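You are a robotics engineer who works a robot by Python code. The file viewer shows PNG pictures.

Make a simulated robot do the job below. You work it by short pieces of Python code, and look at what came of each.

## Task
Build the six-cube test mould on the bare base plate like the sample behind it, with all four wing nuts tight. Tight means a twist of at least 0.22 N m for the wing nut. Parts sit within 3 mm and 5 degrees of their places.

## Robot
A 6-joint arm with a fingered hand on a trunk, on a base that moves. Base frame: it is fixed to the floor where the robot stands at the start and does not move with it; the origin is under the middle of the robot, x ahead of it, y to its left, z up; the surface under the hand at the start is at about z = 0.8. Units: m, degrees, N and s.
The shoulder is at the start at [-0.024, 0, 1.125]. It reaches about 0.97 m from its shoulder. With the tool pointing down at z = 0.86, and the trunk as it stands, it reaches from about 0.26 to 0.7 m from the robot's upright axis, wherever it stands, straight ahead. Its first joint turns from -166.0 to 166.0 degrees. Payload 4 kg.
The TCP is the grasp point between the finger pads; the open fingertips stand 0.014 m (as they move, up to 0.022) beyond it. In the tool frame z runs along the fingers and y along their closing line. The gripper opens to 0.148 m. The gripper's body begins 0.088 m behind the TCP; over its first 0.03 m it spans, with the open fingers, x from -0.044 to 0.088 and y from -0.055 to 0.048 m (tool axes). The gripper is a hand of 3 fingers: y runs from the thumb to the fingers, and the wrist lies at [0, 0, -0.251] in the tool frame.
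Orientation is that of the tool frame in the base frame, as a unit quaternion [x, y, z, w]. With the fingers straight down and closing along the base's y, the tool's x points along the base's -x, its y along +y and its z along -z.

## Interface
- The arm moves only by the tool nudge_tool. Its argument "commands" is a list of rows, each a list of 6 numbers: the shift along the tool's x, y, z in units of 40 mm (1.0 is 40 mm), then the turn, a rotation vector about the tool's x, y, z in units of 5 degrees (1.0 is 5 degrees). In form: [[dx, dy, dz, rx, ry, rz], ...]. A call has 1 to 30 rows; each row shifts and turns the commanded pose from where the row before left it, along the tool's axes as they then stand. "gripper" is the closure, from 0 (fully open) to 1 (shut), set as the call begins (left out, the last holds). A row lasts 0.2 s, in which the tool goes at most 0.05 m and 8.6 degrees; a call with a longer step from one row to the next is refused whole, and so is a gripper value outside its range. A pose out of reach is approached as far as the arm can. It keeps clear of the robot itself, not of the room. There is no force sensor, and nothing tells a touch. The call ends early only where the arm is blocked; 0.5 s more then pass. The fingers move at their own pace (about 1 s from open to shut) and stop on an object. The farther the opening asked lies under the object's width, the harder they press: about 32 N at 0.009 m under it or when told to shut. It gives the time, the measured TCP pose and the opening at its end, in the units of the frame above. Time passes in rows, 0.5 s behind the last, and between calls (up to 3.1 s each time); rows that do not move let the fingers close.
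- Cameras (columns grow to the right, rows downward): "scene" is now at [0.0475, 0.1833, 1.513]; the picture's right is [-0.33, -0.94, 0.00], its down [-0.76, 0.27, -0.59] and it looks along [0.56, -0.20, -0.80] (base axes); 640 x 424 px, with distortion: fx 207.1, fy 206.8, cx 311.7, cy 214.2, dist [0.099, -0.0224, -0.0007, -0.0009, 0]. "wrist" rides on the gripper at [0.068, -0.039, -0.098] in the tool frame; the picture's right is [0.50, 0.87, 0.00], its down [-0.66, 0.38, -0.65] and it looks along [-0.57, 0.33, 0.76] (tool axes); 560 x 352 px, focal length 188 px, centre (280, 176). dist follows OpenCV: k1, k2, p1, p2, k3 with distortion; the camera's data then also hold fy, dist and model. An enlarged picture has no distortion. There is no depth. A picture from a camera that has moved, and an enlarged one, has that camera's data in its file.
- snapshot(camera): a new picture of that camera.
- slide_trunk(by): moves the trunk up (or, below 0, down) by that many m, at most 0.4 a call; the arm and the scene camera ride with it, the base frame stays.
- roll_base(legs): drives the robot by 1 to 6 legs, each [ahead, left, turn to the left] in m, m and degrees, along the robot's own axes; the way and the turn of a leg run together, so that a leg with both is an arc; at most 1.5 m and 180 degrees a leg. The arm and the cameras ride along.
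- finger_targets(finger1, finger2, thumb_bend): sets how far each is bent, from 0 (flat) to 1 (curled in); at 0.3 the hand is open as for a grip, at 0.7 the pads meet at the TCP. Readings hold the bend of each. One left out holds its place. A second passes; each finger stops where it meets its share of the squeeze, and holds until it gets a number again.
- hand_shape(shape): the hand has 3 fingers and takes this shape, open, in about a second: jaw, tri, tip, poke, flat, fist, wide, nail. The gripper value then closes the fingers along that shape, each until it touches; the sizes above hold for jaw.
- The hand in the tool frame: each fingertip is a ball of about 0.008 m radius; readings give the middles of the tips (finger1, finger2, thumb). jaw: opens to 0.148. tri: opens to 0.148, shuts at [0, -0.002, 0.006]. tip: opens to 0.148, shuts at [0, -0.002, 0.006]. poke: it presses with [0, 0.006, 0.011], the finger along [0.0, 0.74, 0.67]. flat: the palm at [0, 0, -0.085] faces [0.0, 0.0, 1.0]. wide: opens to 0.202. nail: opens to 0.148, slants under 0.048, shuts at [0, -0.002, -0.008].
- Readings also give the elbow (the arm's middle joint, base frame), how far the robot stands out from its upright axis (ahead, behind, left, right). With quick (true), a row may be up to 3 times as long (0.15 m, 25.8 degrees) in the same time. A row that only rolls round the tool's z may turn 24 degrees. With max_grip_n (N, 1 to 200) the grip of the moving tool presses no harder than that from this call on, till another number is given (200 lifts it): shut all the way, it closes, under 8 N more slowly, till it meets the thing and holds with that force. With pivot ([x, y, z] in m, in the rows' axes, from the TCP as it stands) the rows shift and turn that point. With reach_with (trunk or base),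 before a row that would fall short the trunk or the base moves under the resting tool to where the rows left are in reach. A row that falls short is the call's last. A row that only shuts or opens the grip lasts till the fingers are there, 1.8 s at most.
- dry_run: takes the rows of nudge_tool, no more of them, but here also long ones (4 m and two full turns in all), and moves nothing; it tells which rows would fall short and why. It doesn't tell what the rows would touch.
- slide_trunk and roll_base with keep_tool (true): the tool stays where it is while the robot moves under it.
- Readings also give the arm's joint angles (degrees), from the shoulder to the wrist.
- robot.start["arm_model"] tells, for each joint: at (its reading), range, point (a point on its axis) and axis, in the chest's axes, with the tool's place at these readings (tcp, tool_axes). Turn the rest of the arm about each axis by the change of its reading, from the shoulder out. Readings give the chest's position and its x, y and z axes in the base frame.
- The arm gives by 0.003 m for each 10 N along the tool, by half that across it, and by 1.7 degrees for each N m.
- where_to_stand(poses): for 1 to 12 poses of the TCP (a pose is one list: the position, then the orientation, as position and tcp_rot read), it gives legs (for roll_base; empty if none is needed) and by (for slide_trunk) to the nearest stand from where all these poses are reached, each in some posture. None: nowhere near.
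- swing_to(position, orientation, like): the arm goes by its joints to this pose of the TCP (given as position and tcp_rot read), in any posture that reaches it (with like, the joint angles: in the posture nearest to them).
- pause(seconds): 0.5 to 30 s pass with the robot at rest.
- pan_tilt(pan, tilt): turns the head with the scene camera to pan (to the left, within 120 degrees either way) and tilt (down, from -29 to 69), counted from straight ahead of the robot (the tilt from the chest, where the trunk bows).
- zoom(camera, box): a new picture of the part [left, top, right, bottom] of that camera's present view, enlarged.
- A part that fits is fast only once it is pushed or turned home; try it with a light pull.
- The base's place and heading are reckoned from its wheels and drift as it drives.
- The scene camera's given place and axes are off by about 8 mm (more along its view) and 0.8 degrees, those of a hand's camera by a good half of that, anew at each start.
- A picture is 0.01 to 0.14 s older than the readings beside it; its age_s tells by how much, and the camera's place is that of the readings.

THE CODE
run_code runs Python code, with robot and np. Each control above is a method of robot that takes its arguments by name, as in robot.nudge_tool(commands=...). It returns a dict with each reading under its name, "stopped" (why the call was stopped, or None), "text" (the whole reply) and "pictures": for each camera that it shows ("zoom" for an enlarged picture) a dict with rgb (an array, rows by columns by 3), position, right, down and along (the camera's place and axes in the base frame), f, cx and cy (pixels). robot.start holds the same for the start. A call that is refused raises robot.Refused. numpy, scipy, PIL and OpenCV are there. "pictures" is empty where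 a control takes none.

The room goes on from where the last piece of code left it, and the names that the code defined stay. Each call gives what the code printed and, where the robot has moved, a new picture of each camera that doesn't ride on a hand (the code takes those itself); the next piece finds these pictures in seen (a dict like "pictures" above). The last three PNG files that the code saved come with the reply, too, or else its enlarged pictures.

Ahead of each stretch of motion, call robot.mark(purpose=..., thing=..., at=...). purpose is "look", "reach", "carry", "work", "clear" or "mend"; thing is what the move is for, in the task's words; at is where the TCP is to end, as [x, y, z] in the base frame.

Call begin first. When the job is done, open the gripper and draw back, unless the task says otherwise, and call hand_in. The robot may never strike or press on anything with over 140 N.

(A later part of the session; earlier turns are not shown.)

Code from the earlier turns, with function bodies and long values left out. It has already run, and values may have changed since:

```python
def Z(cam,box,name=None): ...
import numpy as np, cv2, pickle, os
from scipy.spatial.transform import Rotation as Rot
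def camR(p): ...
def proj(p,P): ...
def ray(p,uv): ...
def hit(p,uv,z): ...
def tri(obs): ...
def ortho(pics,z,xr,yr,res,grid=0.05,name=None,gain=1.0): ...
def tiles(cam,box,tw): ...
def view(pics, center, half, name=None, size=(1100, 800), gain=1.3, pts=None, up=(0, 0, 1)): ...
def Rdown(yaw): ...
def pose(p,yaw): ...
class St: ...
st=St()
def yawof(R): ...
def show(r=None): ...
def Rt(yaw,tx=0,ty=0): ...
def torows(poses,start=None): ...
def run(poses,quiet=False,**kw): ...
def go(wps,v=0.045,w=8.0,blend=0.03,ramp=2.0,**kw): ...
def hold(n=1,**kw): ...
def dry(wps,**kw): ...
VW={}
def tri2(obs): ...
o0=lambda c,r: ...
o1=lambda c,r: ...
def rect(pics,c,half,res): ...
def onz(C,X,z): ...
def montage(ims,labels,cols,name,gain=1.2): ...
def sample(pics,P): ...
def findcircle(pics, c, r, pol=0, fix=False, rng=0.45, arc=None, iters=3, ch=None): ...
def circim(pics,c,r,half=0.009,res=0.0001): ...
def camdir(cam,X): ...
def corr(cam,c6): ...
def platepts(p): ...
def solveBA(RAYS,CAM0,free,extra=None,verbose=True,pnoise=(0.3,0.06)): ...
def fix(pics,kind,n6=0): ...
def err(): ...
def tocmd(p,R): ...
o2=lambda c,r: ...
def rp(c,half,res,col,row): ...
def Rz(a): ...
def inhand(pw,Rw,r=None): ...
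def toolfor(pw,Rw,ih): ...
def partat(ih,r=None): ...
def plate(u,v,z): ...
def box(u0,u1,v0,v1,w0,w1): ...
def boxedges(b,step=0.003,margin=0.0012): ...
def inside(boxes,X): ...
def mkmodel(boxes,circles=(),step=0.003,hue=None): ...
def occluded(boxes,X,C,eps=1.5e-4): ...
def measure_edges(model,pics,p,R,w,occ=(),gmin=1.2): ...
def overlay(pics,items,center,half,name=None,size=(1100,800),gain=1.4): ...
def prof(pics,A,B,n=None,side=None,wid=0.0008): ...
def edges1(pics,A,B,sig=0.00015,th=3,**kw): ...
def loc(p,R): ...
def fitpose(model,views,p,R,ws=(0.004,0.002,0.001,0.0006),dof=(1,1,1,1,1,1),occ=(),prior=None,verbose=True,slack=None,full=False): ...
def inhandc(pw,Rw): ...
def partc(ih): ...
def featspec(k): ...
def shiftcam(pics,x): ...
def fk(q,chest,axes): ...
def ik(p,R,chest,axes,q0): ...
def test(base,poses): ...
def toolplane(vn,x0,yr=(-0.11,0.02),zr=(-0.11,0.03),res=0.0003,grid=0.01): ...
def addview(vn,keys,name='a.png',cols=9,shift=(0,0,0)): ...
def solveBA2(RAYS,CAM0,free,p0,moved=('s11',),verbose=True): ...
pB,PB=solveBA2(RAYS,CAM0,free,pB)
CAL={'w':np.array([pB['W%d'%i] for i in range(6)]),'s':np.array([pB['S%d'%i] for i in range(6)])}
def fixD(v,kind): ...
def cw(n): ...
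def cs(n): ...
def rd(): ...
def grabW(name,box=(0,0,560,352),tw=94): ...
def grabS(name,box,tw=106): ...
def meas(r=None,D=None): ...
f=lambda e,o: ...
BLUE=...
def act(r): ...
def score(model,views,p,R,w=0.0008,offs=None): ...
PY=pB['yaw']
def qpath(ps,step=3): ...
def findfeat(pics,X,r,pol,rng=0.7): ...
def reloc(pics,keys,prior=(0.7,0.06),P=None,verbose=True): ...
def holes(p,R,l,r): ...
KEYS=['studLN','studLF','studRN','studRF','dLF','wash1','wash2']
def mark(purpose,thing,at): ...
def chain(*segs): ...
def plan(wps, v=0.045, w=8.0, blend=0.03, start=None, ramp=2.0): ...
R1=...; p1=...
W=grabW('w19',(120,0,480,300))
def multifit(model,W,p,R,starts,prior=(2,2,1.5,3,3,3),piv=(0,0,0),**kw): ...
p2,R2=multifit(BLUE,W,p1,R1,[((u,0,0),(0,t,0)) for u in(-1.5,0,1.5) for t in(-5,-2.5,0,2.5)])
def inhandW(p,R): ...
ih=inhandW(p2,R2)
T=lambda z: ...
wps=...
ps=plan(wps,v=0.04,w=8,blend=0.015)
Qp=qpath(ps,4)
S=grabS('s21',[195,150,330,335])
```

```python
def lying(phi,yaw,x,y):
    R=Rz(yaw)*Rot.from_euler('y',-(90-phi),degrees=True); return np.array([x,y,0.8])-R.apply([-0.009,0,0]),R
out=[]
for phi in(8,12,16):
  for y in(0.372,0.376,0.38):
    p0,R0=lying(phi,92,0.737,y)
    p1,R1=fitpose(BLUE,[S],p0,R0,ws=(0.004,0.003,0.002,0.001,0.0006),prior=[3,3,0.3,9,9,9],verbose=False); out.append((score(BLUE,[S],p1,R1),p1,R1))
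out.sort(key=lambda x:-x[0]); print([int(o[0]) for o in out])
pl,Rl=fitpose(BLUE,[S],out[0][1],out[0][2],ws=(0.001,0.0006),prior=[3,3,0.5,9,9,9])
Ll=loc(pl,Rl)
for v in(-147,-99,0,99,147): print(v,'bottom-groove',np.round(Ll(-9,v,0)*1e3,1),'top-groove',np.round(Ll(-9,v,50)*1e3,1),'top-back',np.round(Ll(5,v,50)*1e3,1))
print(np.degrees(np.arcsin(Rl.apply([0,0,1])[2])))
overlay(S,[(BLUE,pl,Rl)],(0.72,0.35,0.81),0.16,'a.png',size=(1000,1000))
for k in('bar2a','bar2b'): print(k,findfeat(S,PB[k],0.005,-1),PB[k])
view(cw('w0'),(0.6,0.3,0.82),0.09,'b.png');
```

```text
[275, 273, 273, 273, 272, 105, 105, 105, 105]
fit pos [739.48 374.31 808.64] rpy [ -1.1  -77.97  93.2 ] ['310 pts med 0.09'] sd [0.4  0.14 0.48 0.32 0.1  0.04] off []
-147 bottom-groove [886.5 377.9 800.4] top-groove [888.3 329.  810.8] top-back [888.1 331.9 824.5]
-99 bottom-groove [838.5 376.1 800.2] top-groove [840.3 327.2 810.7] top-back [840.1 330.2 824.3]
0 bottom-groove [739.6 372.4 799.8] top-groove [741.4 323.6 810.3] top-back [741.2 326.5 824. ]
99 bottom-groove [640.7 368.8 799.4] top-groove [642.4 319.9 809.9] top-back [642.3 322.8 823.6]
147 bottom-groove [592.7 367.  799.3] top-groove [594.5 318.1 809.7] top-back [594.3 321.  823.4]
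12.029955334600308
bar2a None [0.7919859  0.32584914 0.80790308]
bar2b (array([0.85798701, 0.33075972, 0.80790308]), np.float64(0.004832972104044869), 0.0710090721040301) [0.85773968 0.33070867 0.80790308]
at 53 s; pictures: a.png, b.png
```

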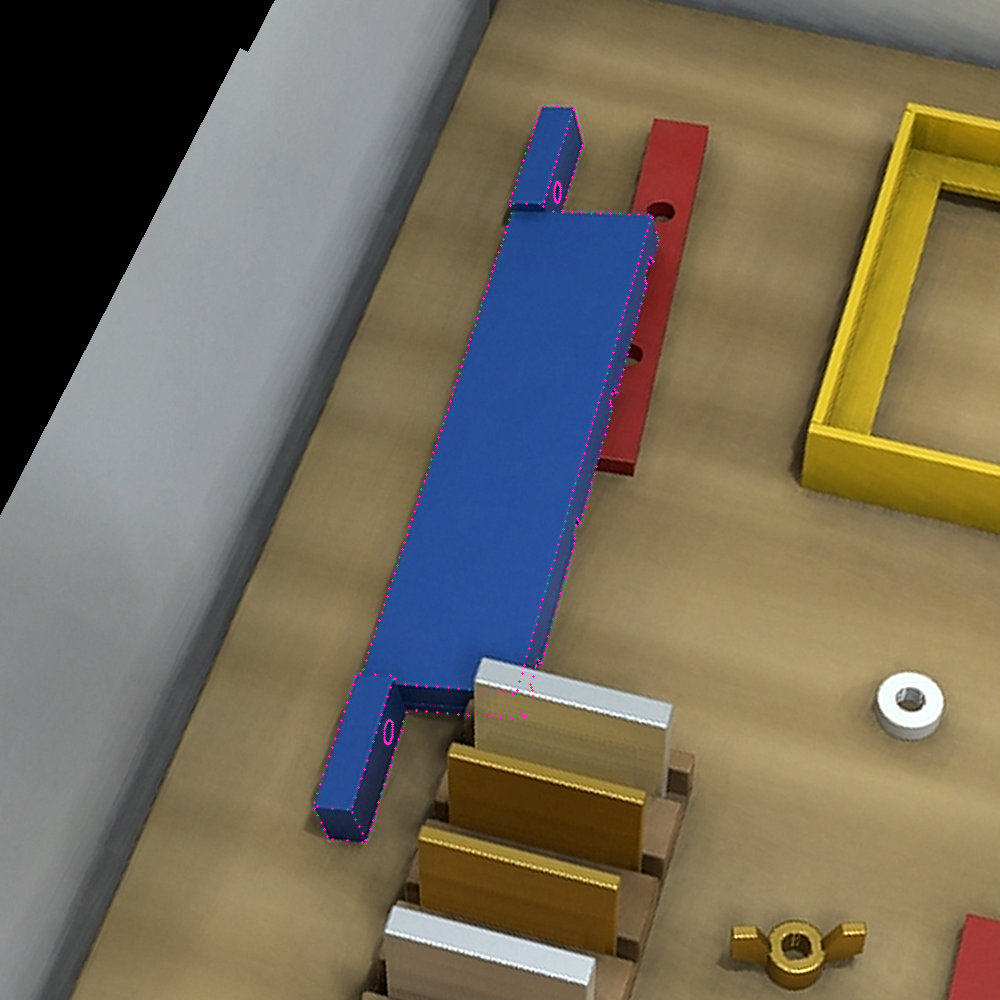

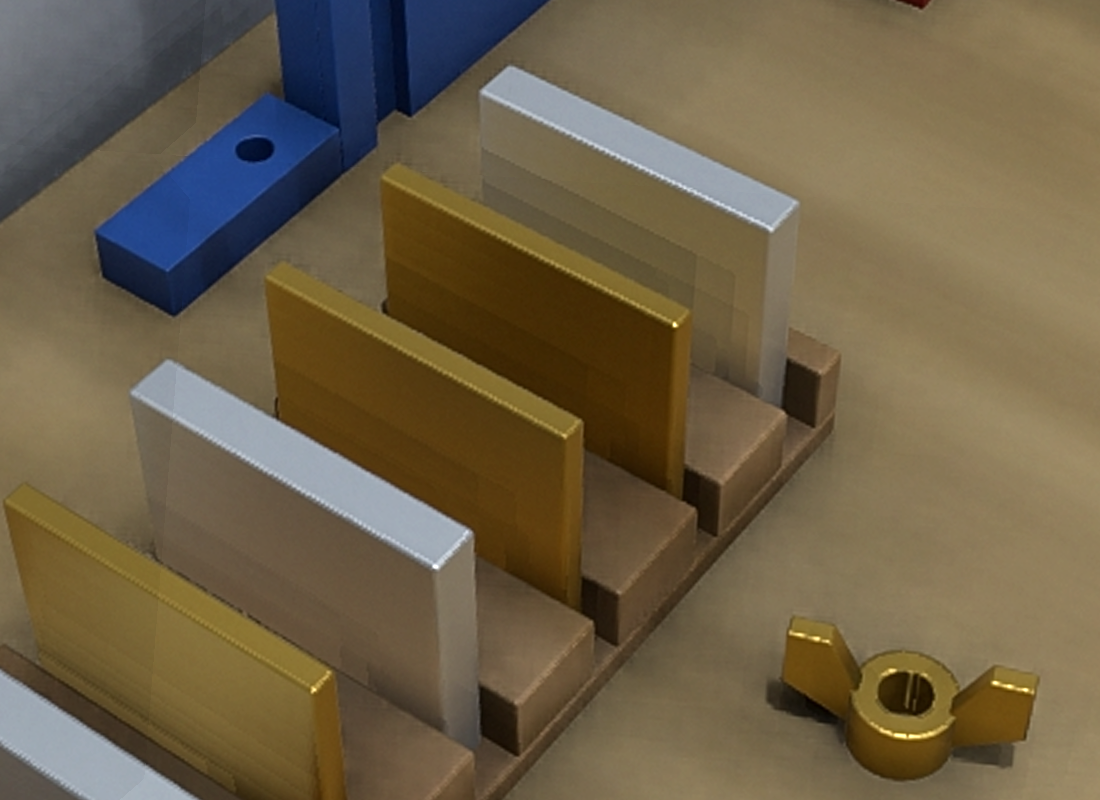

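```python
BALL=np.array([0,-0.045,0.006]); YW=2.1
def thumbpose(c,lean):
    R=Rt(YW,-lean); return np.array(c)-R.apply(BALL),R
corner=Ll(-9,13,50); print(corner)
ydir=Rz(YW).apply([0,1,0])
c0=corner-0.012*ydir; c0[2]=0.812
pg,Rg=thumbpose(c0,11)
wps=[(st.cp+[0,0,0.04],st.cR,0.03),((0.66,0.15,0.92),Rt(-40,-9)),(pg+[-0.003,-0.012,0.075],Rg),(pg+[0,0,0.02],Rg,0.025),(pg,Rg,0.008)]
ps=plan(wps,w=8.2,blend=0.015); print(len(ps)); Qp=qpath(ps,5); print(np.round(Qp))
if Qp[:,-1].max()<0.5 and len(ps)<=30:
    mark("mend","second blue side wall",pg); run(ps,gripper=0.5)
    W=grabW('w22',(100,0,480,300))
    p1,R1=fitpose(BLUE,[W],pl+(meas()[0]-st.cp),Rl,ws=(0.004,0.003,0.002,0.001,0.0006),prior=[3,3,3,.5,.5,.5]); print('actual-cmd',np.round((meas()[0]-(p1-pl)-st.cp)*1e3,2))
    overlay(W,[(BLUE,p1,R1)],corner+[0,0.015,0.005],0.07,'b.png');
```

```text
[0.72837139 0.3230857  0.81020837]
19
[[ 16.  28.   0. 115.  10.  23. -24.   0.]
 [ -2.  26.   0. 110.   8.  30. -35.   0.]
 [-19.  39.   0.  85.   8.  43. -58.   0.]
 [-26.  58.   0.  58.   9.  53. -72.   0.]
 [-26.  60.   0.  57.   9.  52. -72.   0.]]
t 57.4 stop=None pos [0.7259 0.356  0.8275] yaw 2.07 zax [-0.0076  0.191  -0.9816] open 0.0737
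   meas-cmd mm [-1.4  1.9  1. ] deg [ 0.02  0.04 -0.02] bend [0.5, 0.5, 0.5] tips [[0.039, 0.0218, 0.0057], [-0.0393, 0.0222, 0.0055], [0.0002, -0.0451, 0.0058]]
   q [-25.7, 60.0, 0.0, 57.7, 8.7, 51.5, -71.9] chest [0.0962, 0.0203, 1.1287] base [0.1499, 0.0222, -0.1]
fit pos [738.21 375.51 808.01] rpy [ -0.32 -77.72  92.39] ['223 pts med 0.04'] sd [0.12 0.09 0.11 0.13 0.07 0.05] off []
actual-cmd [-0.08  0.69  1.66]
at 57 s; pictures: scene, b.png
```

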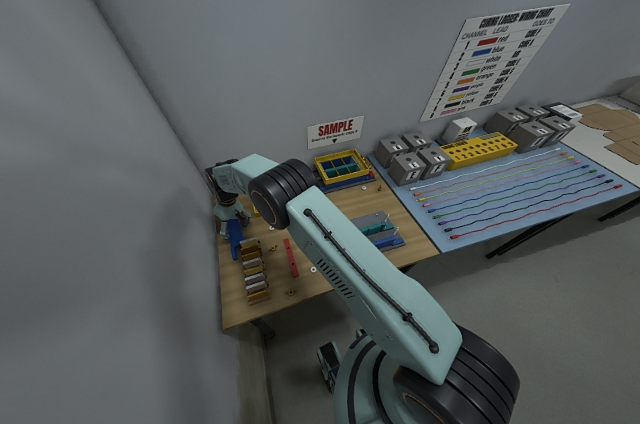

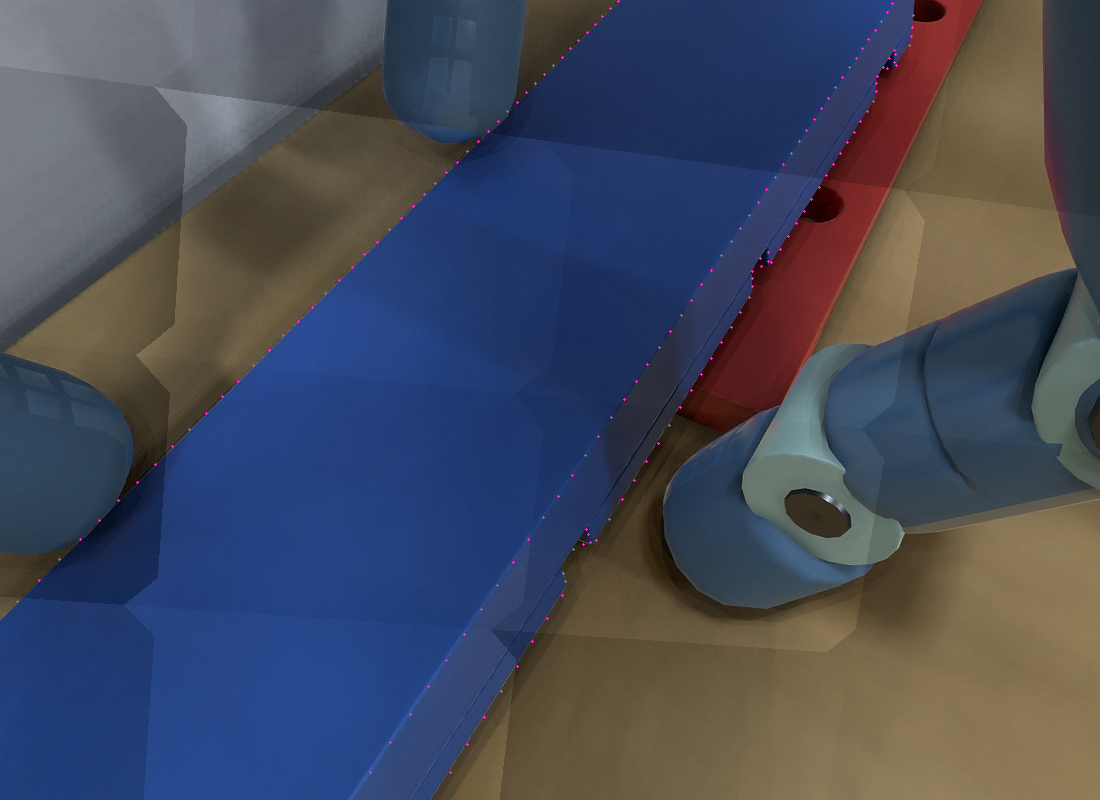

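```python
def toolimg(vn,x0=0.008,yr=(-0.07,-0.03),zr=(-0.035,0.0),res=0.00005):
    p,R=meas(VW[vn]['r'],VW[vn]['D']); ys=np.arange(yr[0],yr[1],res); zs=np.arange(zr[0],zr[1],res)
    Zz,Y=np.meshgrid(zs,ys,indexing='ij'); P=np.stack([np.full_like(Y,x0),Y,Zz],-1)
    return sample(cw(vn),p+R.apply(P.reshape(-1,3)).reshape(P.shape))
def hub(vn,guess=(-0.0505,-0.019)):
    # centre of the thumb's last joint cap in the tool plane x=8 mm, from the raw camera (rigid with the palm)
    pics=VW[vn]['pics']; M=np.array([[0.5006,0.8657,0],[-0.6549,0.379,-0.6539],[-0.5662,0.327,0.7566]]); C=np.array([0.0675,-0.039,-0.0975])
    Tm=np.array([[0,1,0],[0,0,1],[1,0,0]],float)   # (y,z,x) so that the plane is 'horizontal'
    q=[dict(p,position=Tm@C,right=Tm@M[0],down=Tm@M[1],along=Tm@M[2]) for p in pics]
    c,r,e,E=findcircle(q,(guess[0],guess[1],0.008),0.0033,-1,rng=0.9,iters=4)
    return np.round(c[:2]*1e3,2),round(r*1e3,2),round(e,2)
for n in('w1','w10','w11','w22'): print(n,hub(n))
dz=np.array([-0.0001,0.0007,0.0017])
def where(n,model=BLUE,p=None,R=None):
    p=pl if p is None else p; R=Rl if R is None else R
    W=grabW(n,(100,0,480,300))
    p1,R1=fitpose(model,[W],p+(meas()[0]-st.cp-dz),R,ws=(0.003,0.002,0.001,0.0006),prior=[3,3,3,.5,.5,.5],verbose=False)
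    a=meas()[0]-(p1-p); print(n,'actual-cmd',np.round((a-st.cp)*1e3,2),'ball',np.round((a+st.cR.apply(BALL))*1e3,2),'hub',hub(n)); return W,p1,R1
for i,(dy,z) in enumerate([(-0.0092,0.8095),(-0.009,0.8075)]):
    c=corner+dy*ydir; c[2]=z
    run([thumbpose(c-dz,11)]*2,quiet=True); W,p1,R1=where('w23%d'%i)
overlay(W,[(BLUE,p1,R1)],corner+[0,0.015,0.005],0.07,'b.png');
```

```text
w1 (array([-47.45, -18.14]), np.float64(5.79), 0.29)
w10 (array([-51.29, -15.58]), np.float64(4.95), 0.17)
w11 (array([-51.3 , -15.55]), np.float64(4.96), 0.21)
w22 (array([-51.07, -17.39]), np.float64(3.09), 0.23)
w230 actual-cmd [-0.74 -1.44  1.4 ] ball [728.07 311.75 809.2 ] hub (array([-50.98, -17.46]), np.float64(3.09), 0.18)
w231 actual-cmd [ 0.75 -1.58  2.31] ball [729.55 311.81 808.11] hub (array([-51.24, -15.51]), np.float64(5.0), 0.15)
at 58 s; pictures: scene, b.png
```

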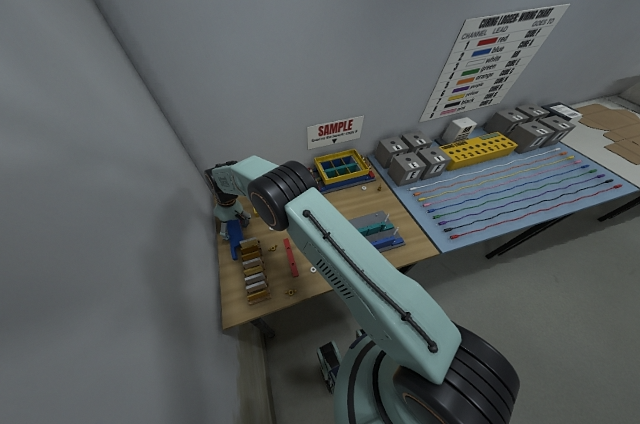

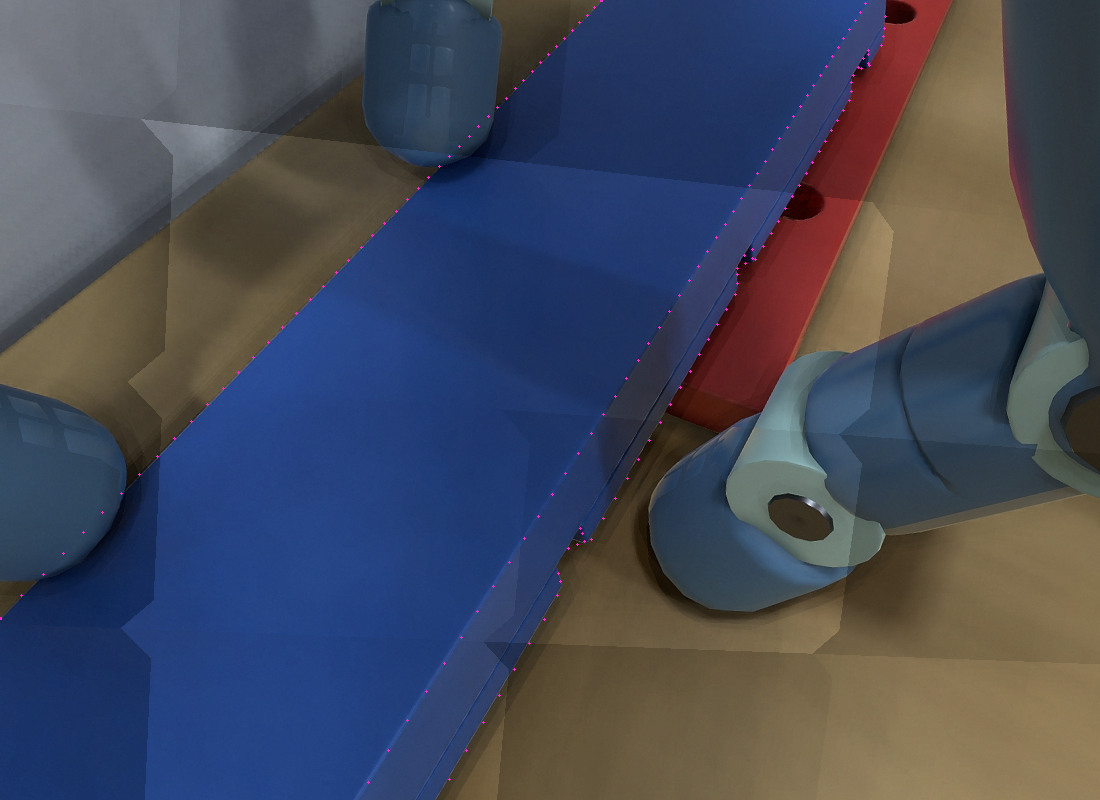

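```python
TM=np.array([[0.5006,0.8657,0],[-0.6549,0.379,-0.6539],[-0.5662,0.327,0.7566]]); TC=np.array([0.0675,-0.039,-0.0975])
def toolpics(vn):
    C,M=corr({'position':TC,'right':TM[0],'down':TM[1],'along':TM[2]},CAL['w'])
    return [dict(p,position=C,right=M[0],down=M[1],along=M[2]) for p in VW[vn]['pics']]
def fshift(a,b,c,half=0.006):
    va=view(toolpics(a),c,half,size=(200,200),up=(0,0,-1))['rgb']; vb=view(toolpics(b),c,half*1.8,size=(360,360),up=(0,0,-1))['rgb']
    f=lambda x:cv2.GaussianBlur(cv2.cvtColor(x,cv2.COLOR_RGB2GRAY).astype(np.float32),(0,0),1.5)
    m=cv2.matchTemplate(f(vb),f(va),cv2.TM_CCOEFF_NORMED); j=np.unravel_index(m.argmax(),m.shape)
    return np.round((np.array(j[::-1])-80)*half*1e3/100,2),round(float(m.max()),2)
for n in('w230','w231'):
    print(n,'thumb',fshift('w22',n,(0.008,-0.0505,-0.019)),'f1',fshift('w22',n,(0.0477,0.0183,-0.019)),'f2',fshift('w22',n,(-0.039,0.0225,-0.012)))
for n in('w22','w230','w231'):
    pm,Rm=meas(VW[n]['r']); o=findfeat(cw(n),PB['bar2b']+(pm-VW[n]['cmd'][0]),0.005,-1)
    p1,R1=fitpose(BLUE,[cw(n)],pl+(pm-VW[n]['cmd'][0]-dz),Rl,ws=(0.003,0.002,0.001,0.0006),prior=[3,3,3,.5,.5,.5],verbose=False)
    print(n,'meas-cmd',np.round((pm-VW[n]['cmd'][0])*1e3,2),'bar hole shift',None if o is None else np.round((o[0]-PB['bar2b'])*1e3,2),'wall shift',np.round((p1-pl)*1e3,2),np.round(R1.as_euler('xyz',degrees=True),2),VW[n]['r']['fingertips'])
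montage([view(toolpics(n),(0,0.0,0.01),0.075,size=(620,420),up=(0,0,-1))['rgb'] for n in('w22','w230','w231')],['22','230','231'],2,'a.png')
```

```text
w230 thumb (array([ 0.06, -0.06]), 0.99) f1 (array([0., 0.]), 0.99) f2 (array([-0.06,  0.  ]), 1.0)
w231 thumb (array([ 0.06, -0.12]), 0.99) f1 (array([0., 0.]), 0.99) f2 (array([-0.06,  0.  ]), 1.0)
w22 meas-cmd [-1.36  1.88  1.02] bar hole shift [-4.07  0.58  1.02] wall shift [-1.26  1.2  -0.64] [ -0.32 -77.72  92.38] [[0.039, 0.0218, 0.0057], [-0.0393, 0.0222, 0.0055], [0.0002, -0.0451, 0.0058]]
w230 meas-cmd [-1.86  0.79  0.92] bar hole shift [-4.13  1.76  0.92] wall shift [-1.12  2.23 -0.47] [  0.43 -77.8   91.79] [[0.039, 0.0218, 0.0057], [-0.0393, 0.0222, 0.0055], [0.0002, -0.0451, 0.0058]]
w231 meas-cmd [-1.75  0.49  2.42] bar hole shift None wall shift [-2.5   2.07  0.11] [  0.01 -77.76  92.23] [[0.039, 0.0218, 0.0057], [-0.0393, 0.0222, 0.0055], [0.0002, -0.0451, 0.0058]]
at 58 s; pictures: a.png
```

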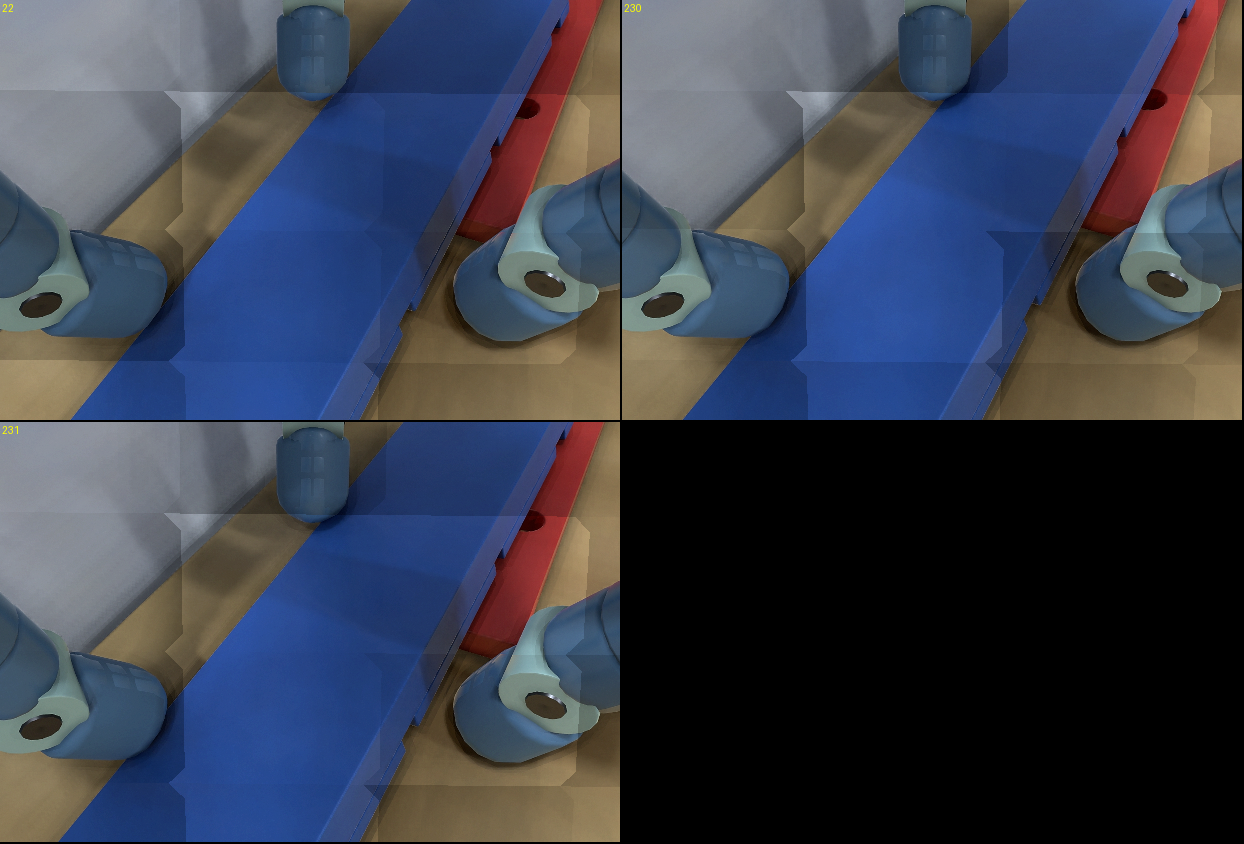

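```python
def ballat(dy,z): 
    c=corner+dy*ydir; c[2]=z; return c
ps=[thumbpose(ballat(-0.0070,0.8063),11),thumbpose(ballat(-0.0057,0.8063),11),thumbpose(ballat(-0.0052,0.8063),12.5)]
for k,l in enumerate(np.linspace(12.5,36,7)[1:]): ps.append(thumbpose(ballat(-0.0052+0.0002*(k+1),0.8066+0.0003*k),l))
print(np.round(qpath(ps,4)))
run(ps)
W=grabW('w24',(100,0,480,300))
def liefit(W,phis,P0):
    out=[]
    for phi in phis:
      for dy in(-0.002,0,0.002):
        p0,R0=lying(phi,92.1,P0[0],P0[1]+dy); p0=p0+(meas()[0]-st.cp)*[1,1,0]
        p1,R1=fitpose(BLUE,[W],p0,R0,ws=(0.002,0.0015,0.001,0.0006),prior=[2,2,1,2,3,2],verbose=False); out.append((score(BLUE,[W],p1,R1),p1,R1))
    out.sort(key=lambda x:-x[0]); print([int(o[0]) for o in out])
    p1,R1=fitpose(BLUE,[W],out[0][1],out[0][2],ws=(0.001,0.0006,0.0004)); L1=loc(p1,R1); pm,Rm=meas()
    ball=pm+Rm.apply(st.r['fingertips'][2])
    print('phi %.1f'%np.degrees(np.arcsin(R1.apply([0,0,1])[2])),'pivot',np.round(L1(-9,13,0)*1e3,1),'corner',np.round(L1(-9,13,50)*1e3,1),'ball',np.round(ball*1e3,1),'ball in wall frame',np.round(R1.inv().apply(ball-p1)*1e3,1))
    return p1,R1
p1,R1=liefit(W,(12,15,18,21),Ll(-9,0,0))
overlay(W,[(BLUE,p1,R1)],corner+[0,0.015,0.005],0.07,'b.png');
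```

```text
[[ -26.   61.    0.   56.    9.   52.  -72.    0.]
 [ -23.   59.    0.   62.   22.   47.  -84.    0.]
 [ -17.   57.    0.   68.   47.   47. -108.    0.]
 [ -17.   57.    0.   68.   47.   47. -108.    0.]]
t 60.7 stop=None pos [0.7259 0.3531 0.8392] yaw 2.18 zax [-0.0148  0.5824 -0.8128] open 0.0742
   meas-cmd mm [-1.4  1.1 -0.2] deg [-0.36 -0.36 -0.17] bend [0.5, 0.5, 0.49] tips [[0.039, 0.0218, 0.0057], [-0.0393, 0.0222, 0.0055], [0.0002, -0.0451, 0.0058]]
   q [-17.2, 57.0, 0.0, 69.2, 46.7, 46.6, -108.3] chest [0.0961, 0.0203, 1.1287] base [0.1499, 0.0222, -0.1]
[172, 172, 171, 170, 169, 121, 121, 119, 116, 84, 25, 22]
fit pos [738.04 376.41 807.64] rpy [  0.72 -78.41  91.48] ['228 pts med 0.04'] sd [0.17 0.17 0.13 0.1  0.06 0.07] off []
phi 11.6 pivot [725.1 374.1 798.9] corner [727.  325.2 808.9] ball [727.  319.8 808.2] ball in wall frame [-10.8  13.2  55.1]
at 61 s; pictures: scene, b.png
```

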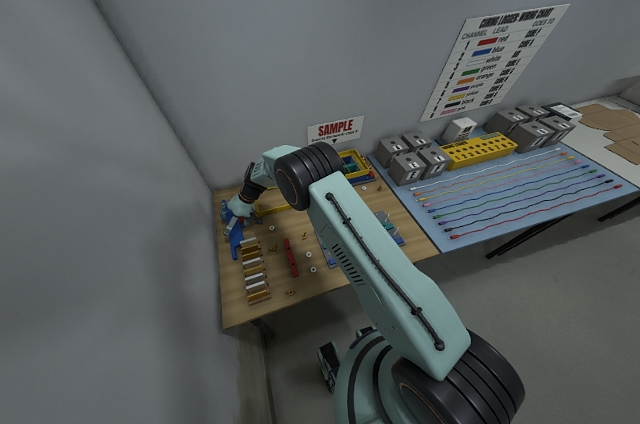

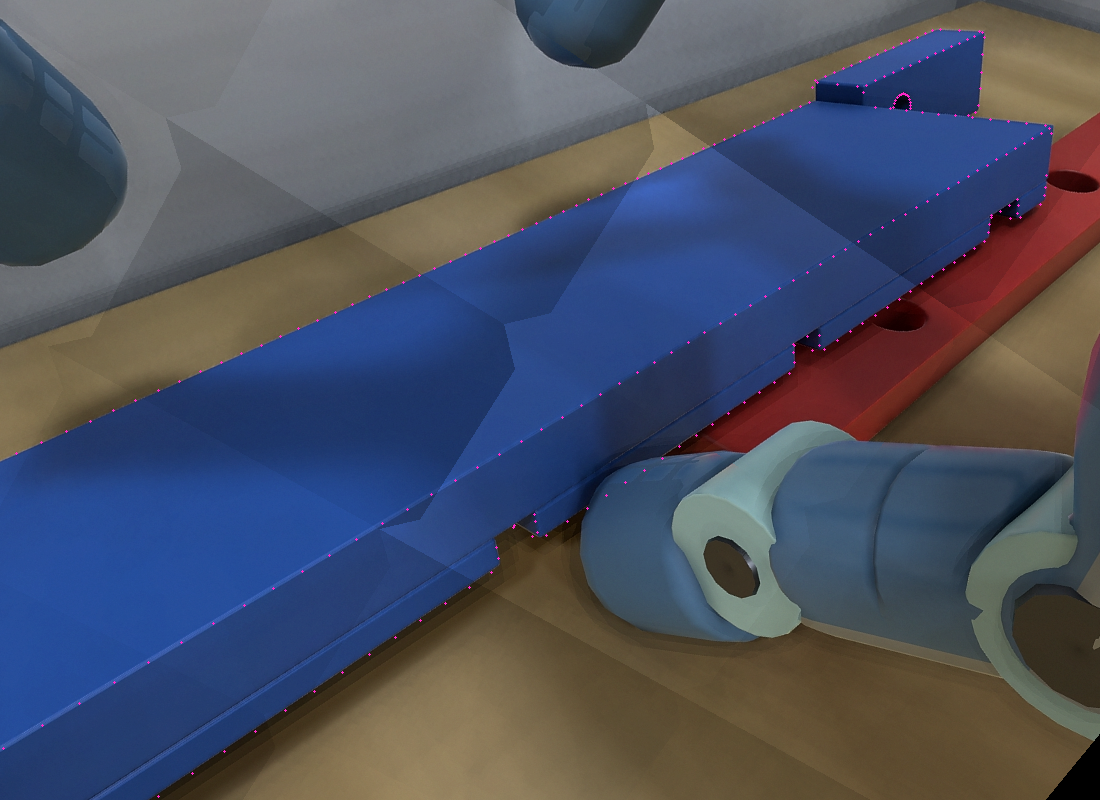

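```python
print('thumb',fshift('w22','w24',(0.008,-0.0505,-0.019)))
for i in range(2):
    run([(st.cp+[0,0,-0.002],st.cR)]*2)
    n='w25%d'%i; W=grabW(n,(100,0,480,300)); print('thumb',fshift('w22',n,(0.008,-0.0505,-0.019)))
    p1,R1=liefit(W,(12,),Ll(-9,0,0)+[0,0.001,0])
    if np.abs(fshift('w22',n,(0.008,-0.0505,-0.019))[0]).max()>0.5: break
overlay(W,[(BLUE,p1,R1)],corner+[0,0.0,0.0],0.04,'b.png');
```

```text
thumb (array([ 0.48, -0.3 ]), 0.95)
t 61.4 stop=None pos [0.7263 0.3513 0.84  ] yaw 2.04 zax [-0.0142  0.5824 -0.8128] open 0.0734
   meas-cmd mm [-1.  -0.7  2.6] deg [-0.36 -0.32 -0.28] bend [0.5, 0.5, 0.5] tips [[0.039, 0.0218, 0.0057], [-0.0393, 0.0222, 0.0055], [0.0, -0.0441, 0.006]]
   q [-17.2, 57.1, 0.0, 69.1, 46.7, 46.6, -108.1] chest [0.0959, 0.0199, 1.1287] base [0.1499, 0.0222, -0.1]
thumb (array([-0.06, -0.18]), 0.95)
[181, 171, 170]
fit pos [738.93 377.53 807.6 ] rpy [ -0.3  -78.67  92.47] ['243 pts med 0.07'] sd [0.2  0.18 0.13 0.11 0.06 0.07] off []
phi 11.3 pivot [726.  375.3 798.8] corner [727.9 326.3 808.6] ball [727.5 319.  809.4] ball in wall frame [-9.6 13.7 57.3]
t 62.3 stop=None pos [0.7274 0.3513 0.8373] yaw 1.86 zax [-0.0154  0.5788 -0.8153] open 0.0724
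   meas-cmd mm [ 0.1 -0.7  1.9] deg [-0.61 -0.18 -0.35] bend [0.5, 0.5, 0.51] tips [[0.039, 0.0218, 0.0057], [-0.0393, 0.0222, 0.0055], [0.0003, -0.0435, 0.0064]]
   q [-17.2, 57.2, 0.0, 69.0, 46.4, 46.5, -107.9] chest [0.0959, 0.0187, 1.1285] base [0.1499, 0.0222, -0.1]
thumb (array([-0.84,  0.06]), 0.95)
[199, 198, 196]
fit pos [740.07 378.31 805.8 ] rpy [  0.5  -78.9   91.74] ['235 pts med 0.03'] sd [0.26 0.2  0.14 0.11 0.07 0.07] off []
phi 11.1 pivot [727.1 376.1 797. ] corner [729.1 327.  806.6] ball [728.1 319.5 806.9] ball in wall frame [-10.2  14.2  57.4]
at 62 s; pictures: scene, b.png
```

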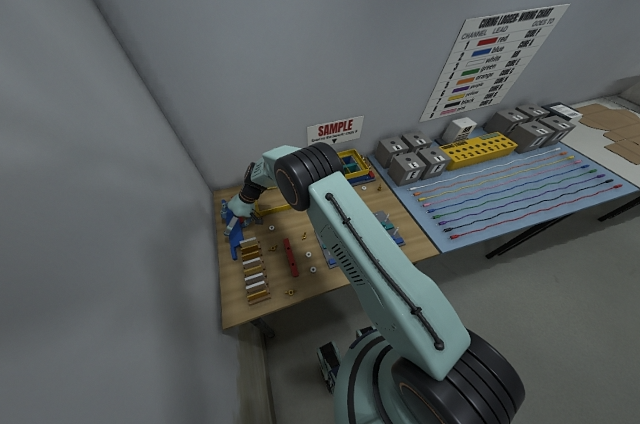

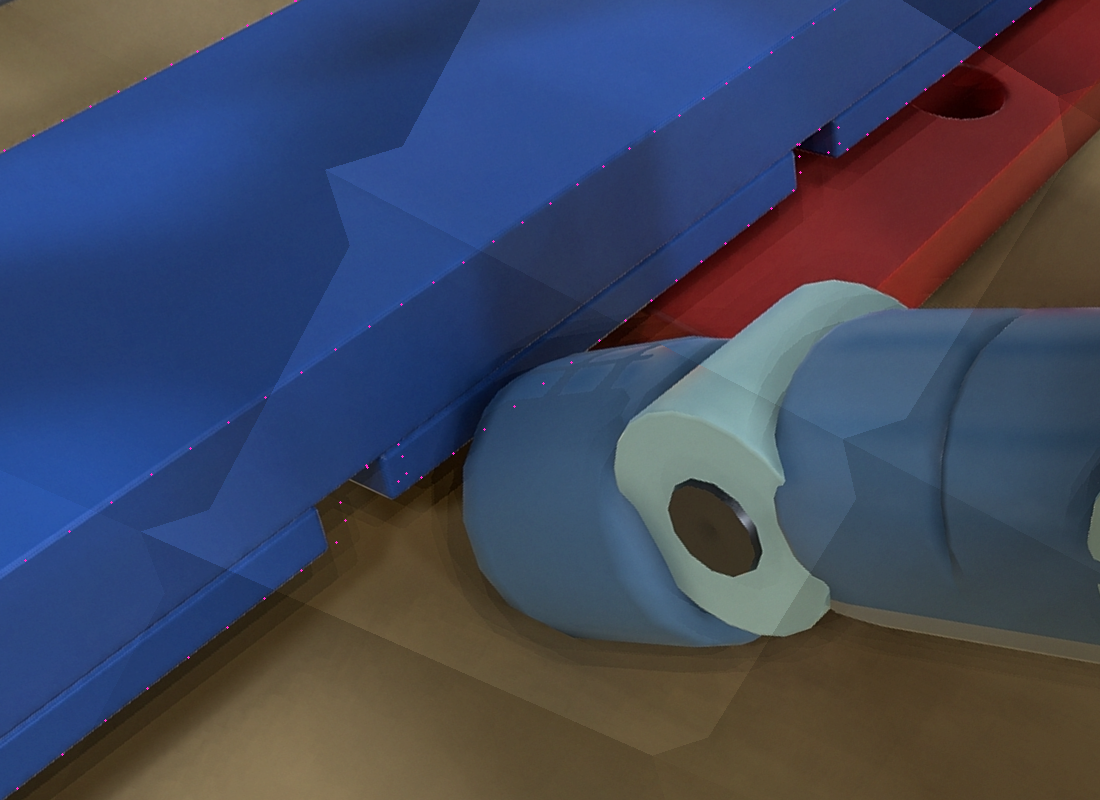

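```python
R=Rt(YW); pg=np.array([0.732,0.362,0.840])
mark("mend","second blue side wall",pg-[0,0,0.024])
go([(st.cp+[0,-0.002,0.012],st.cR),(pg,R)],v=0.02,w=7,blend=0.005)
W=grabW('w26',(100,0,480,300))
p1,R1=liefit(W,(11,),Ll(-9,0,0)+[0,0.002,0])
print(st.r['stands out'])
overlay(W,[(BLUE,p1,R1)],corner+[0,0.02,0.0],0.08,'b.png');
```

```text
t 64.2 stop=None pos [0.7299 0.363  0.8402] yaw 2.18 zax [ 0.004  -0.0019 -1.    ] open 0.0743
   meas-cmd mm [-2.1  1.   0.2] deg [-0.11 -0.23  0.08] bend [0.5, 0.5, 0.5] tips [[0.039, 0.0218, 0.0057], [-0.0393, 0.0222, 0.0055], [0.0001, -0.0456, 0.0063]]
   q [-29.8, 64.6, 0.0, 45.3, -4.4, 63.5, -60.8] chest [0.0967, 0.021, 1.1296] base [0.1499, 0.0222, -0.1]
[188, 187, 67]
fit pos [737.23 376.72 808.09] rpy [ -0.27 -77.55  92.41] ['212 pts med 0.04'] sd [0.17 0.07 0.14 0.22 0.11 0.04] off []
phi 12.5 pivot [724.3 374.3 799.3] corner [726.1 325.5 810.1] ball [731.5 317.4 834. ] ball in wall frame [12.6  7.9 63.3]
[0.648, 0.278, 0.399, 0.26]
at 64 s; pictures: scene, b.png
```

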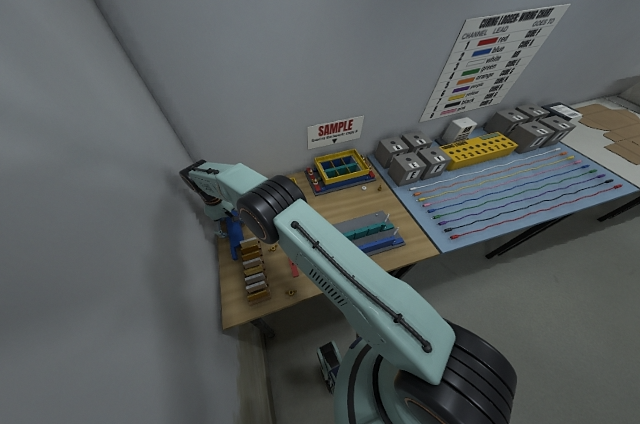

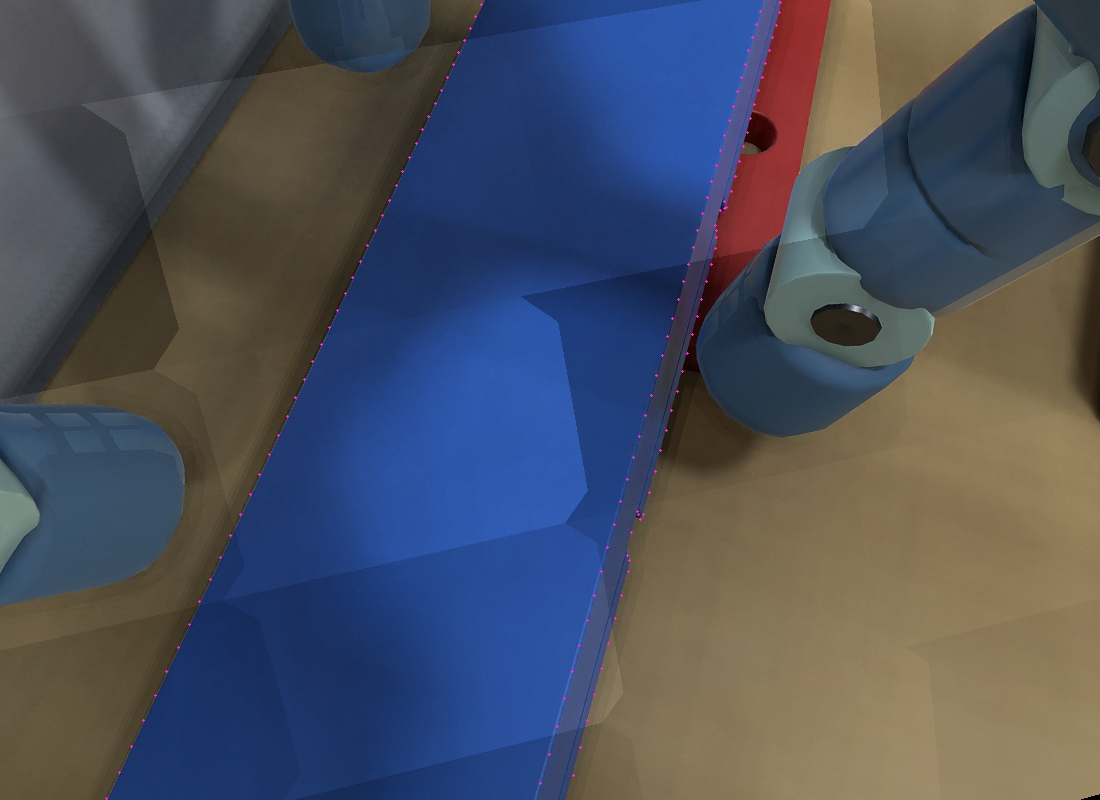

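```python
go([(st.cp+[0.0015,-0.0013,-0.0255],st.cR)],v=0.01,ramp=1.5,gripper=0.42)
W=grabW('w27',(100,0,480,300)); p1,R1=liefit(W,(12,),Ll(-9,0,0)+[0,0.002,0])
hold(1,gripper=1.0)
hold(5)
W=grabW('w28',(100,0,480,300)); p2,R2=liefit(W,(10,13,16),Ll(-9,0,0)+[0,0.002,0])
overlay(W,[(BLUE,p2,R2)],corner+[0,0.025,0.0],0.08,'b.png');
```

```text
t 65.3 stop=None pos [0.733  0.3611 0.8153] yaw 2.18 zax [ 0.004   0.0001 -1.    ] open 0.0845
   meas-cmd mm [-0.5  0.4  0.8] deg [ 0.   -0.23  0.08] bend [0.47, 0.47, 0.47] tips [[0.0436, 0.0253, 0.0058], [-0.0431, 0.0248, 0.0058], [0.0003, -0.0498, 0.0066]]
   q [-29.5, 67.5, 0.0, 43.3, -4.3, 62.4, -61.1] chest [0.0965, 0.0208, 1.1296] base [0.1499, 0.0222, -0.1]
[183, 182, 63]
fit pos [739.23 375.92 808.57] rpy [ -0.58 -77.66  92.85] ['193 pts med 0.04'] sd [0.27 0.08 0.12 0.22 0.09 0.04] off []
phi 12.3 pivot [726.3 373.5 799.7] corner [728.3 324.7 810.4] ball [734.6 311.3 808.7] ball in wall frame [-13.6   7.2  62.9]
t 66.4 stop=None pos [0.7328 0.3615 0.8154] yaw 2.18 zax [ 0.004   0.0021 -1.    ] open 0.0710
   meas-cmd mm [-0.7  0.8  0.9] deg [ 0.12 -0.23  0.08] bend [0.51, 0.51, 0.5] tips [[0.0378, 0.0224, 0.0064], [-0.0362, 0.0221, 0.0057], [0.0002, -0.0436, 0.0057]]
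   q [-29.5, 67.5, 0.0, 43.4, -4.2, 62.3, -61.2] chest [0.0965, 0.0209, 1.1296] base [0.1499, 0.0222, -0.1]
t 67.5 stop=None pos [0.7338 0.3621 0.8132] yaw 2.29 zax [ 0.0041 -0.0059 -1.    ] open 0.0524
   meas-cmd mm [ 0.3  1.4 -1.3] deg [-0.34 -0.24  0.19] bend [0.68, 0.69, 0.51] tips [[0.0077, 0.0181, -0.0006], [-0.0072, 0.0184, -0.0009], [0.0011, -0.042, 0.0055]]
   q [-29.7, 67.7, 0.0, 43.1, -4.7, 62.6, -60.8] chest [0.0967, 0.0211, 1.1296] base [0.1499, 0.0222, -0.1]
[127, 120, 104, 104, 70, 68, 62, 51, 20]
fit pos [743.17 376.12 811.77] rpy [-32.71 -86.25 124.75] ['203 pts med 0.05'] sd [0.37 0.06 0.17 0.34 0.1  0.05] off []
phi 3.2 pivot [730.5 375.2 802.3] corner [732.2 325.3 805.1] ball [734.4 320.1 808. ] ball in wall frame [-6.5 11.  55.4]
at 68 s; pictures: scene, b.png
```

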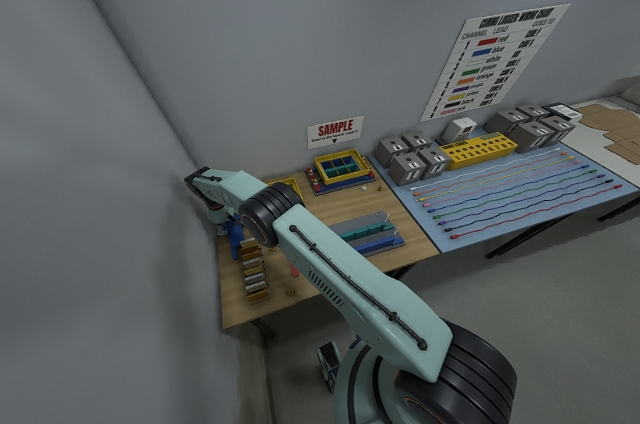

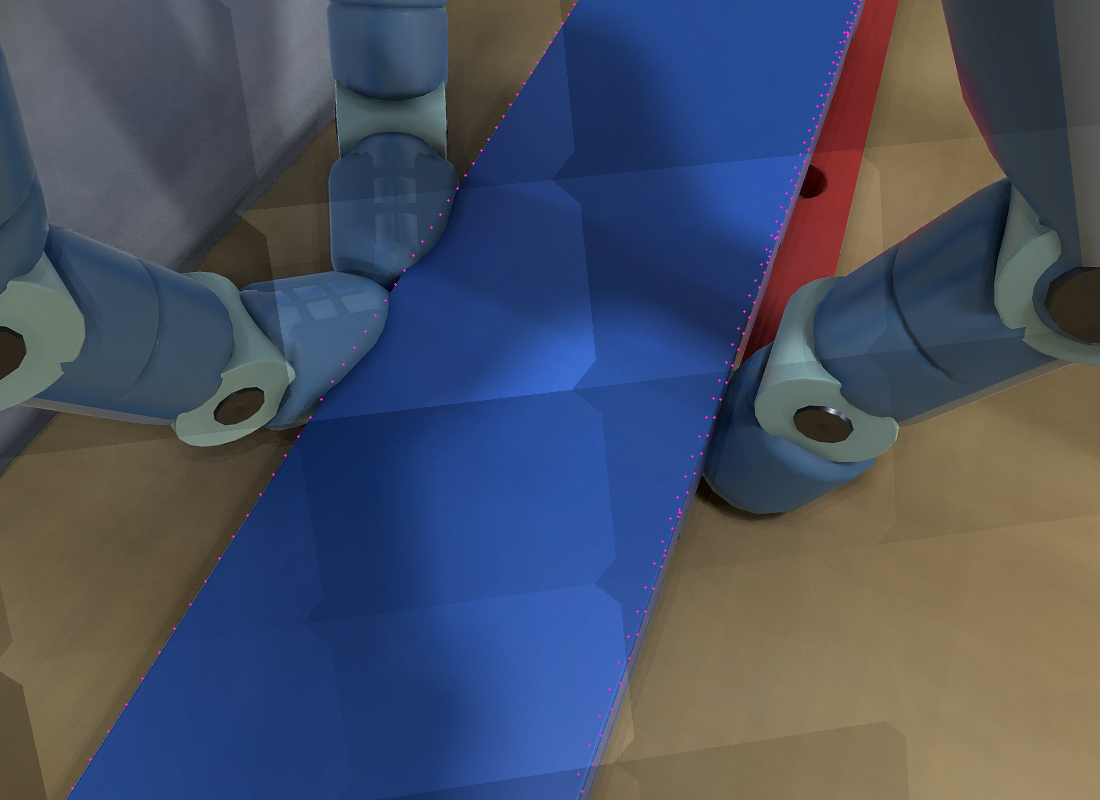

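```python
def liefit2(W,starts,prior=(2,1.5,1.5,3,2,2)):
    out=[]
    for p0,R0 in starts:
        p1,R1=fitpose(BLUE,[W],p0,R0,ws=(0.002,0.0015,0.001,0.0006),prior=prior,verbose=False); out.append((score(BLUE,[W],p1,R1),p1,R1))
    out.sort(key=lambda x:-x[0]); print([int(o[0]) for o in out])
    p1,R1=fitpose(BLUE,[W],out[0][1],out[0][2],ws=(0.001,0.0006,0.0004),prior=np.array(prior)*2); L1=loc(p1,R1); pm,Rm=meas()
    print('phi %.1f pitch %.1f'%(np.degrees(np.arcsin(R1.apply([0,0,1])[2])),np.degrees(np.arcsin(R1.apply([0,1,0])[2]))),'pivot',np.round(L1(-9,0,0)*1e3,1),'corner',np.round(L1(-9,0,50)*1e3,1))
    print('tips in wall frame',[np.round(R1.inv().apply(pm+Rm.apply(t)-p1)*1e3,1).tolist() for t in st.r['fingertips']])
    return p1,R1
W=grabW('w28')
starts=[]
for phi in(0,4,8,12):
  for z in(0.807,0.8095):
    for dx in(-0.002,0.001):
      R0=Rz(92.3)*Rot.from_euler('y',-(90-phi),degrees=True); starts.append((np.array([0.7425+dx,0.3255,z])-R0.apply([-0.009,0,0.05]),R0))
p2,R2=liefit2(W,starts)
overlay(W,[(BLUE,p2,R2)],corner+[0,0.025,0.0],0.2,'b.png');
```

```text
[202, 201, 201, 201, 201, 199, 199, 198, 198, 197, 140, 138, 132, 126, 77, 75]
fit pos [741.83 375.62 813.19] rpy [-101.8   -87.89 -166.07] ['241 pts med 0.03'] sd [0.27 0.03 0.12 0.25 0.08 0.03] off []
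phi -0.4 pitch -2.1 pivot [742.2 375.7 804.2] corner [744.  325.7 803.8]
tips in wall frame [[1.0, 16.3, -4.9], [0.8, 1.4, -5.2], [-4.5, 9.7, 55.3]]
at 68 s; pictures: b.png
```

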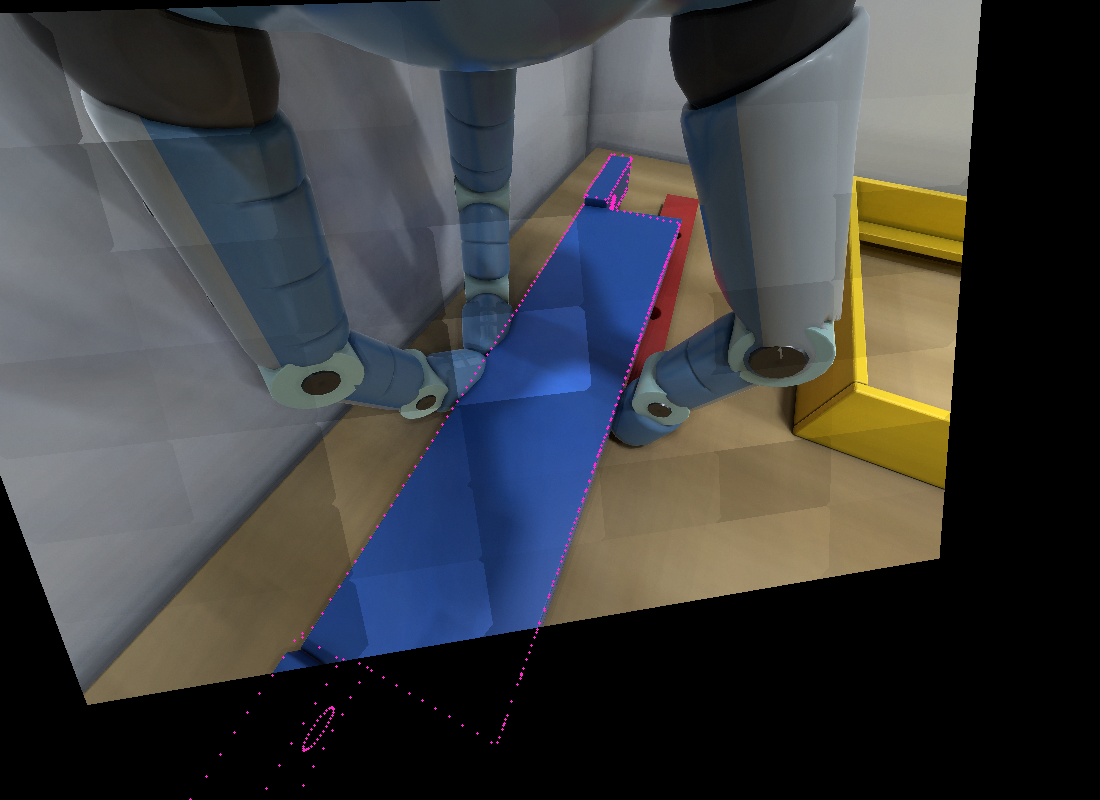

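```python
ih=inhandW(p2,R2)
go([(st.cp+[0.002,-0.002,0.014],st.cR)],v=0.005,ramp=1)
W=grabW('w29')
pp,RR=partat(ih)
starts=[]
for pit in(0,3,6,10):
  for dzz in(0,-0.003):
      R0=RR*Rot.from_euler('z',0,degrees=True); R0=Rot.from_rotvec(np.radians(pit)*ydir)*R0; c=pp+RR.apply([-0.002,0.009,0.025]); starts.append((c+[0,0,dzz]-R0.apply([-0.002,0.009,0.025]),R0))
p3,R3=liefit2(W,starts)
overlay(W,[(BLUE,p3,R3)],corner+[0,0.025,0.01],0.2,'b.png');
```

```text
t 68.9 stop=None pos [0.7347 0.36   0.8282] yaw 2.18 zax [ 0.002  0.002 -1.   ] open 0.0520
   meas-cmd mm [-0.8  1.3 -0.3] deg [ 0.12 -0.11  0.08] bend [0.69, 0.69, 0.52] tips [[0.007, 0.0174, -0.001], [-0.0057, 0.0181, -0.0021], [0.0004, -0.0414, 0.0058]]
   q [-29.3, 66.1, 0.0, 44.1, -4.1, 63.0, -61.4] chest [0.096, 0.0201, 1.129] base [0.15, 0.0222, -0.1]
[224, 224, 224, 222, 134, 134, 127, 122]
fit pos [740.65 373.22 826.57] rpy [ 98.01 -85.75  -5.58] ['236 pts med 0.02'] sd [0.34 0.04 0.11 0.2  0.07 0.03] off []
phi -0.6 pitch 4.2 pivot [740.  373.3 817.6] corner [742.1 323.3 817.1]
tips in wall frame [[1.6, 13.6, -4.5], [3.7, 1.0, -5.2], [-4.2, 6.8, 54.4]]
at 69 s; pictures: scene, b.png
```

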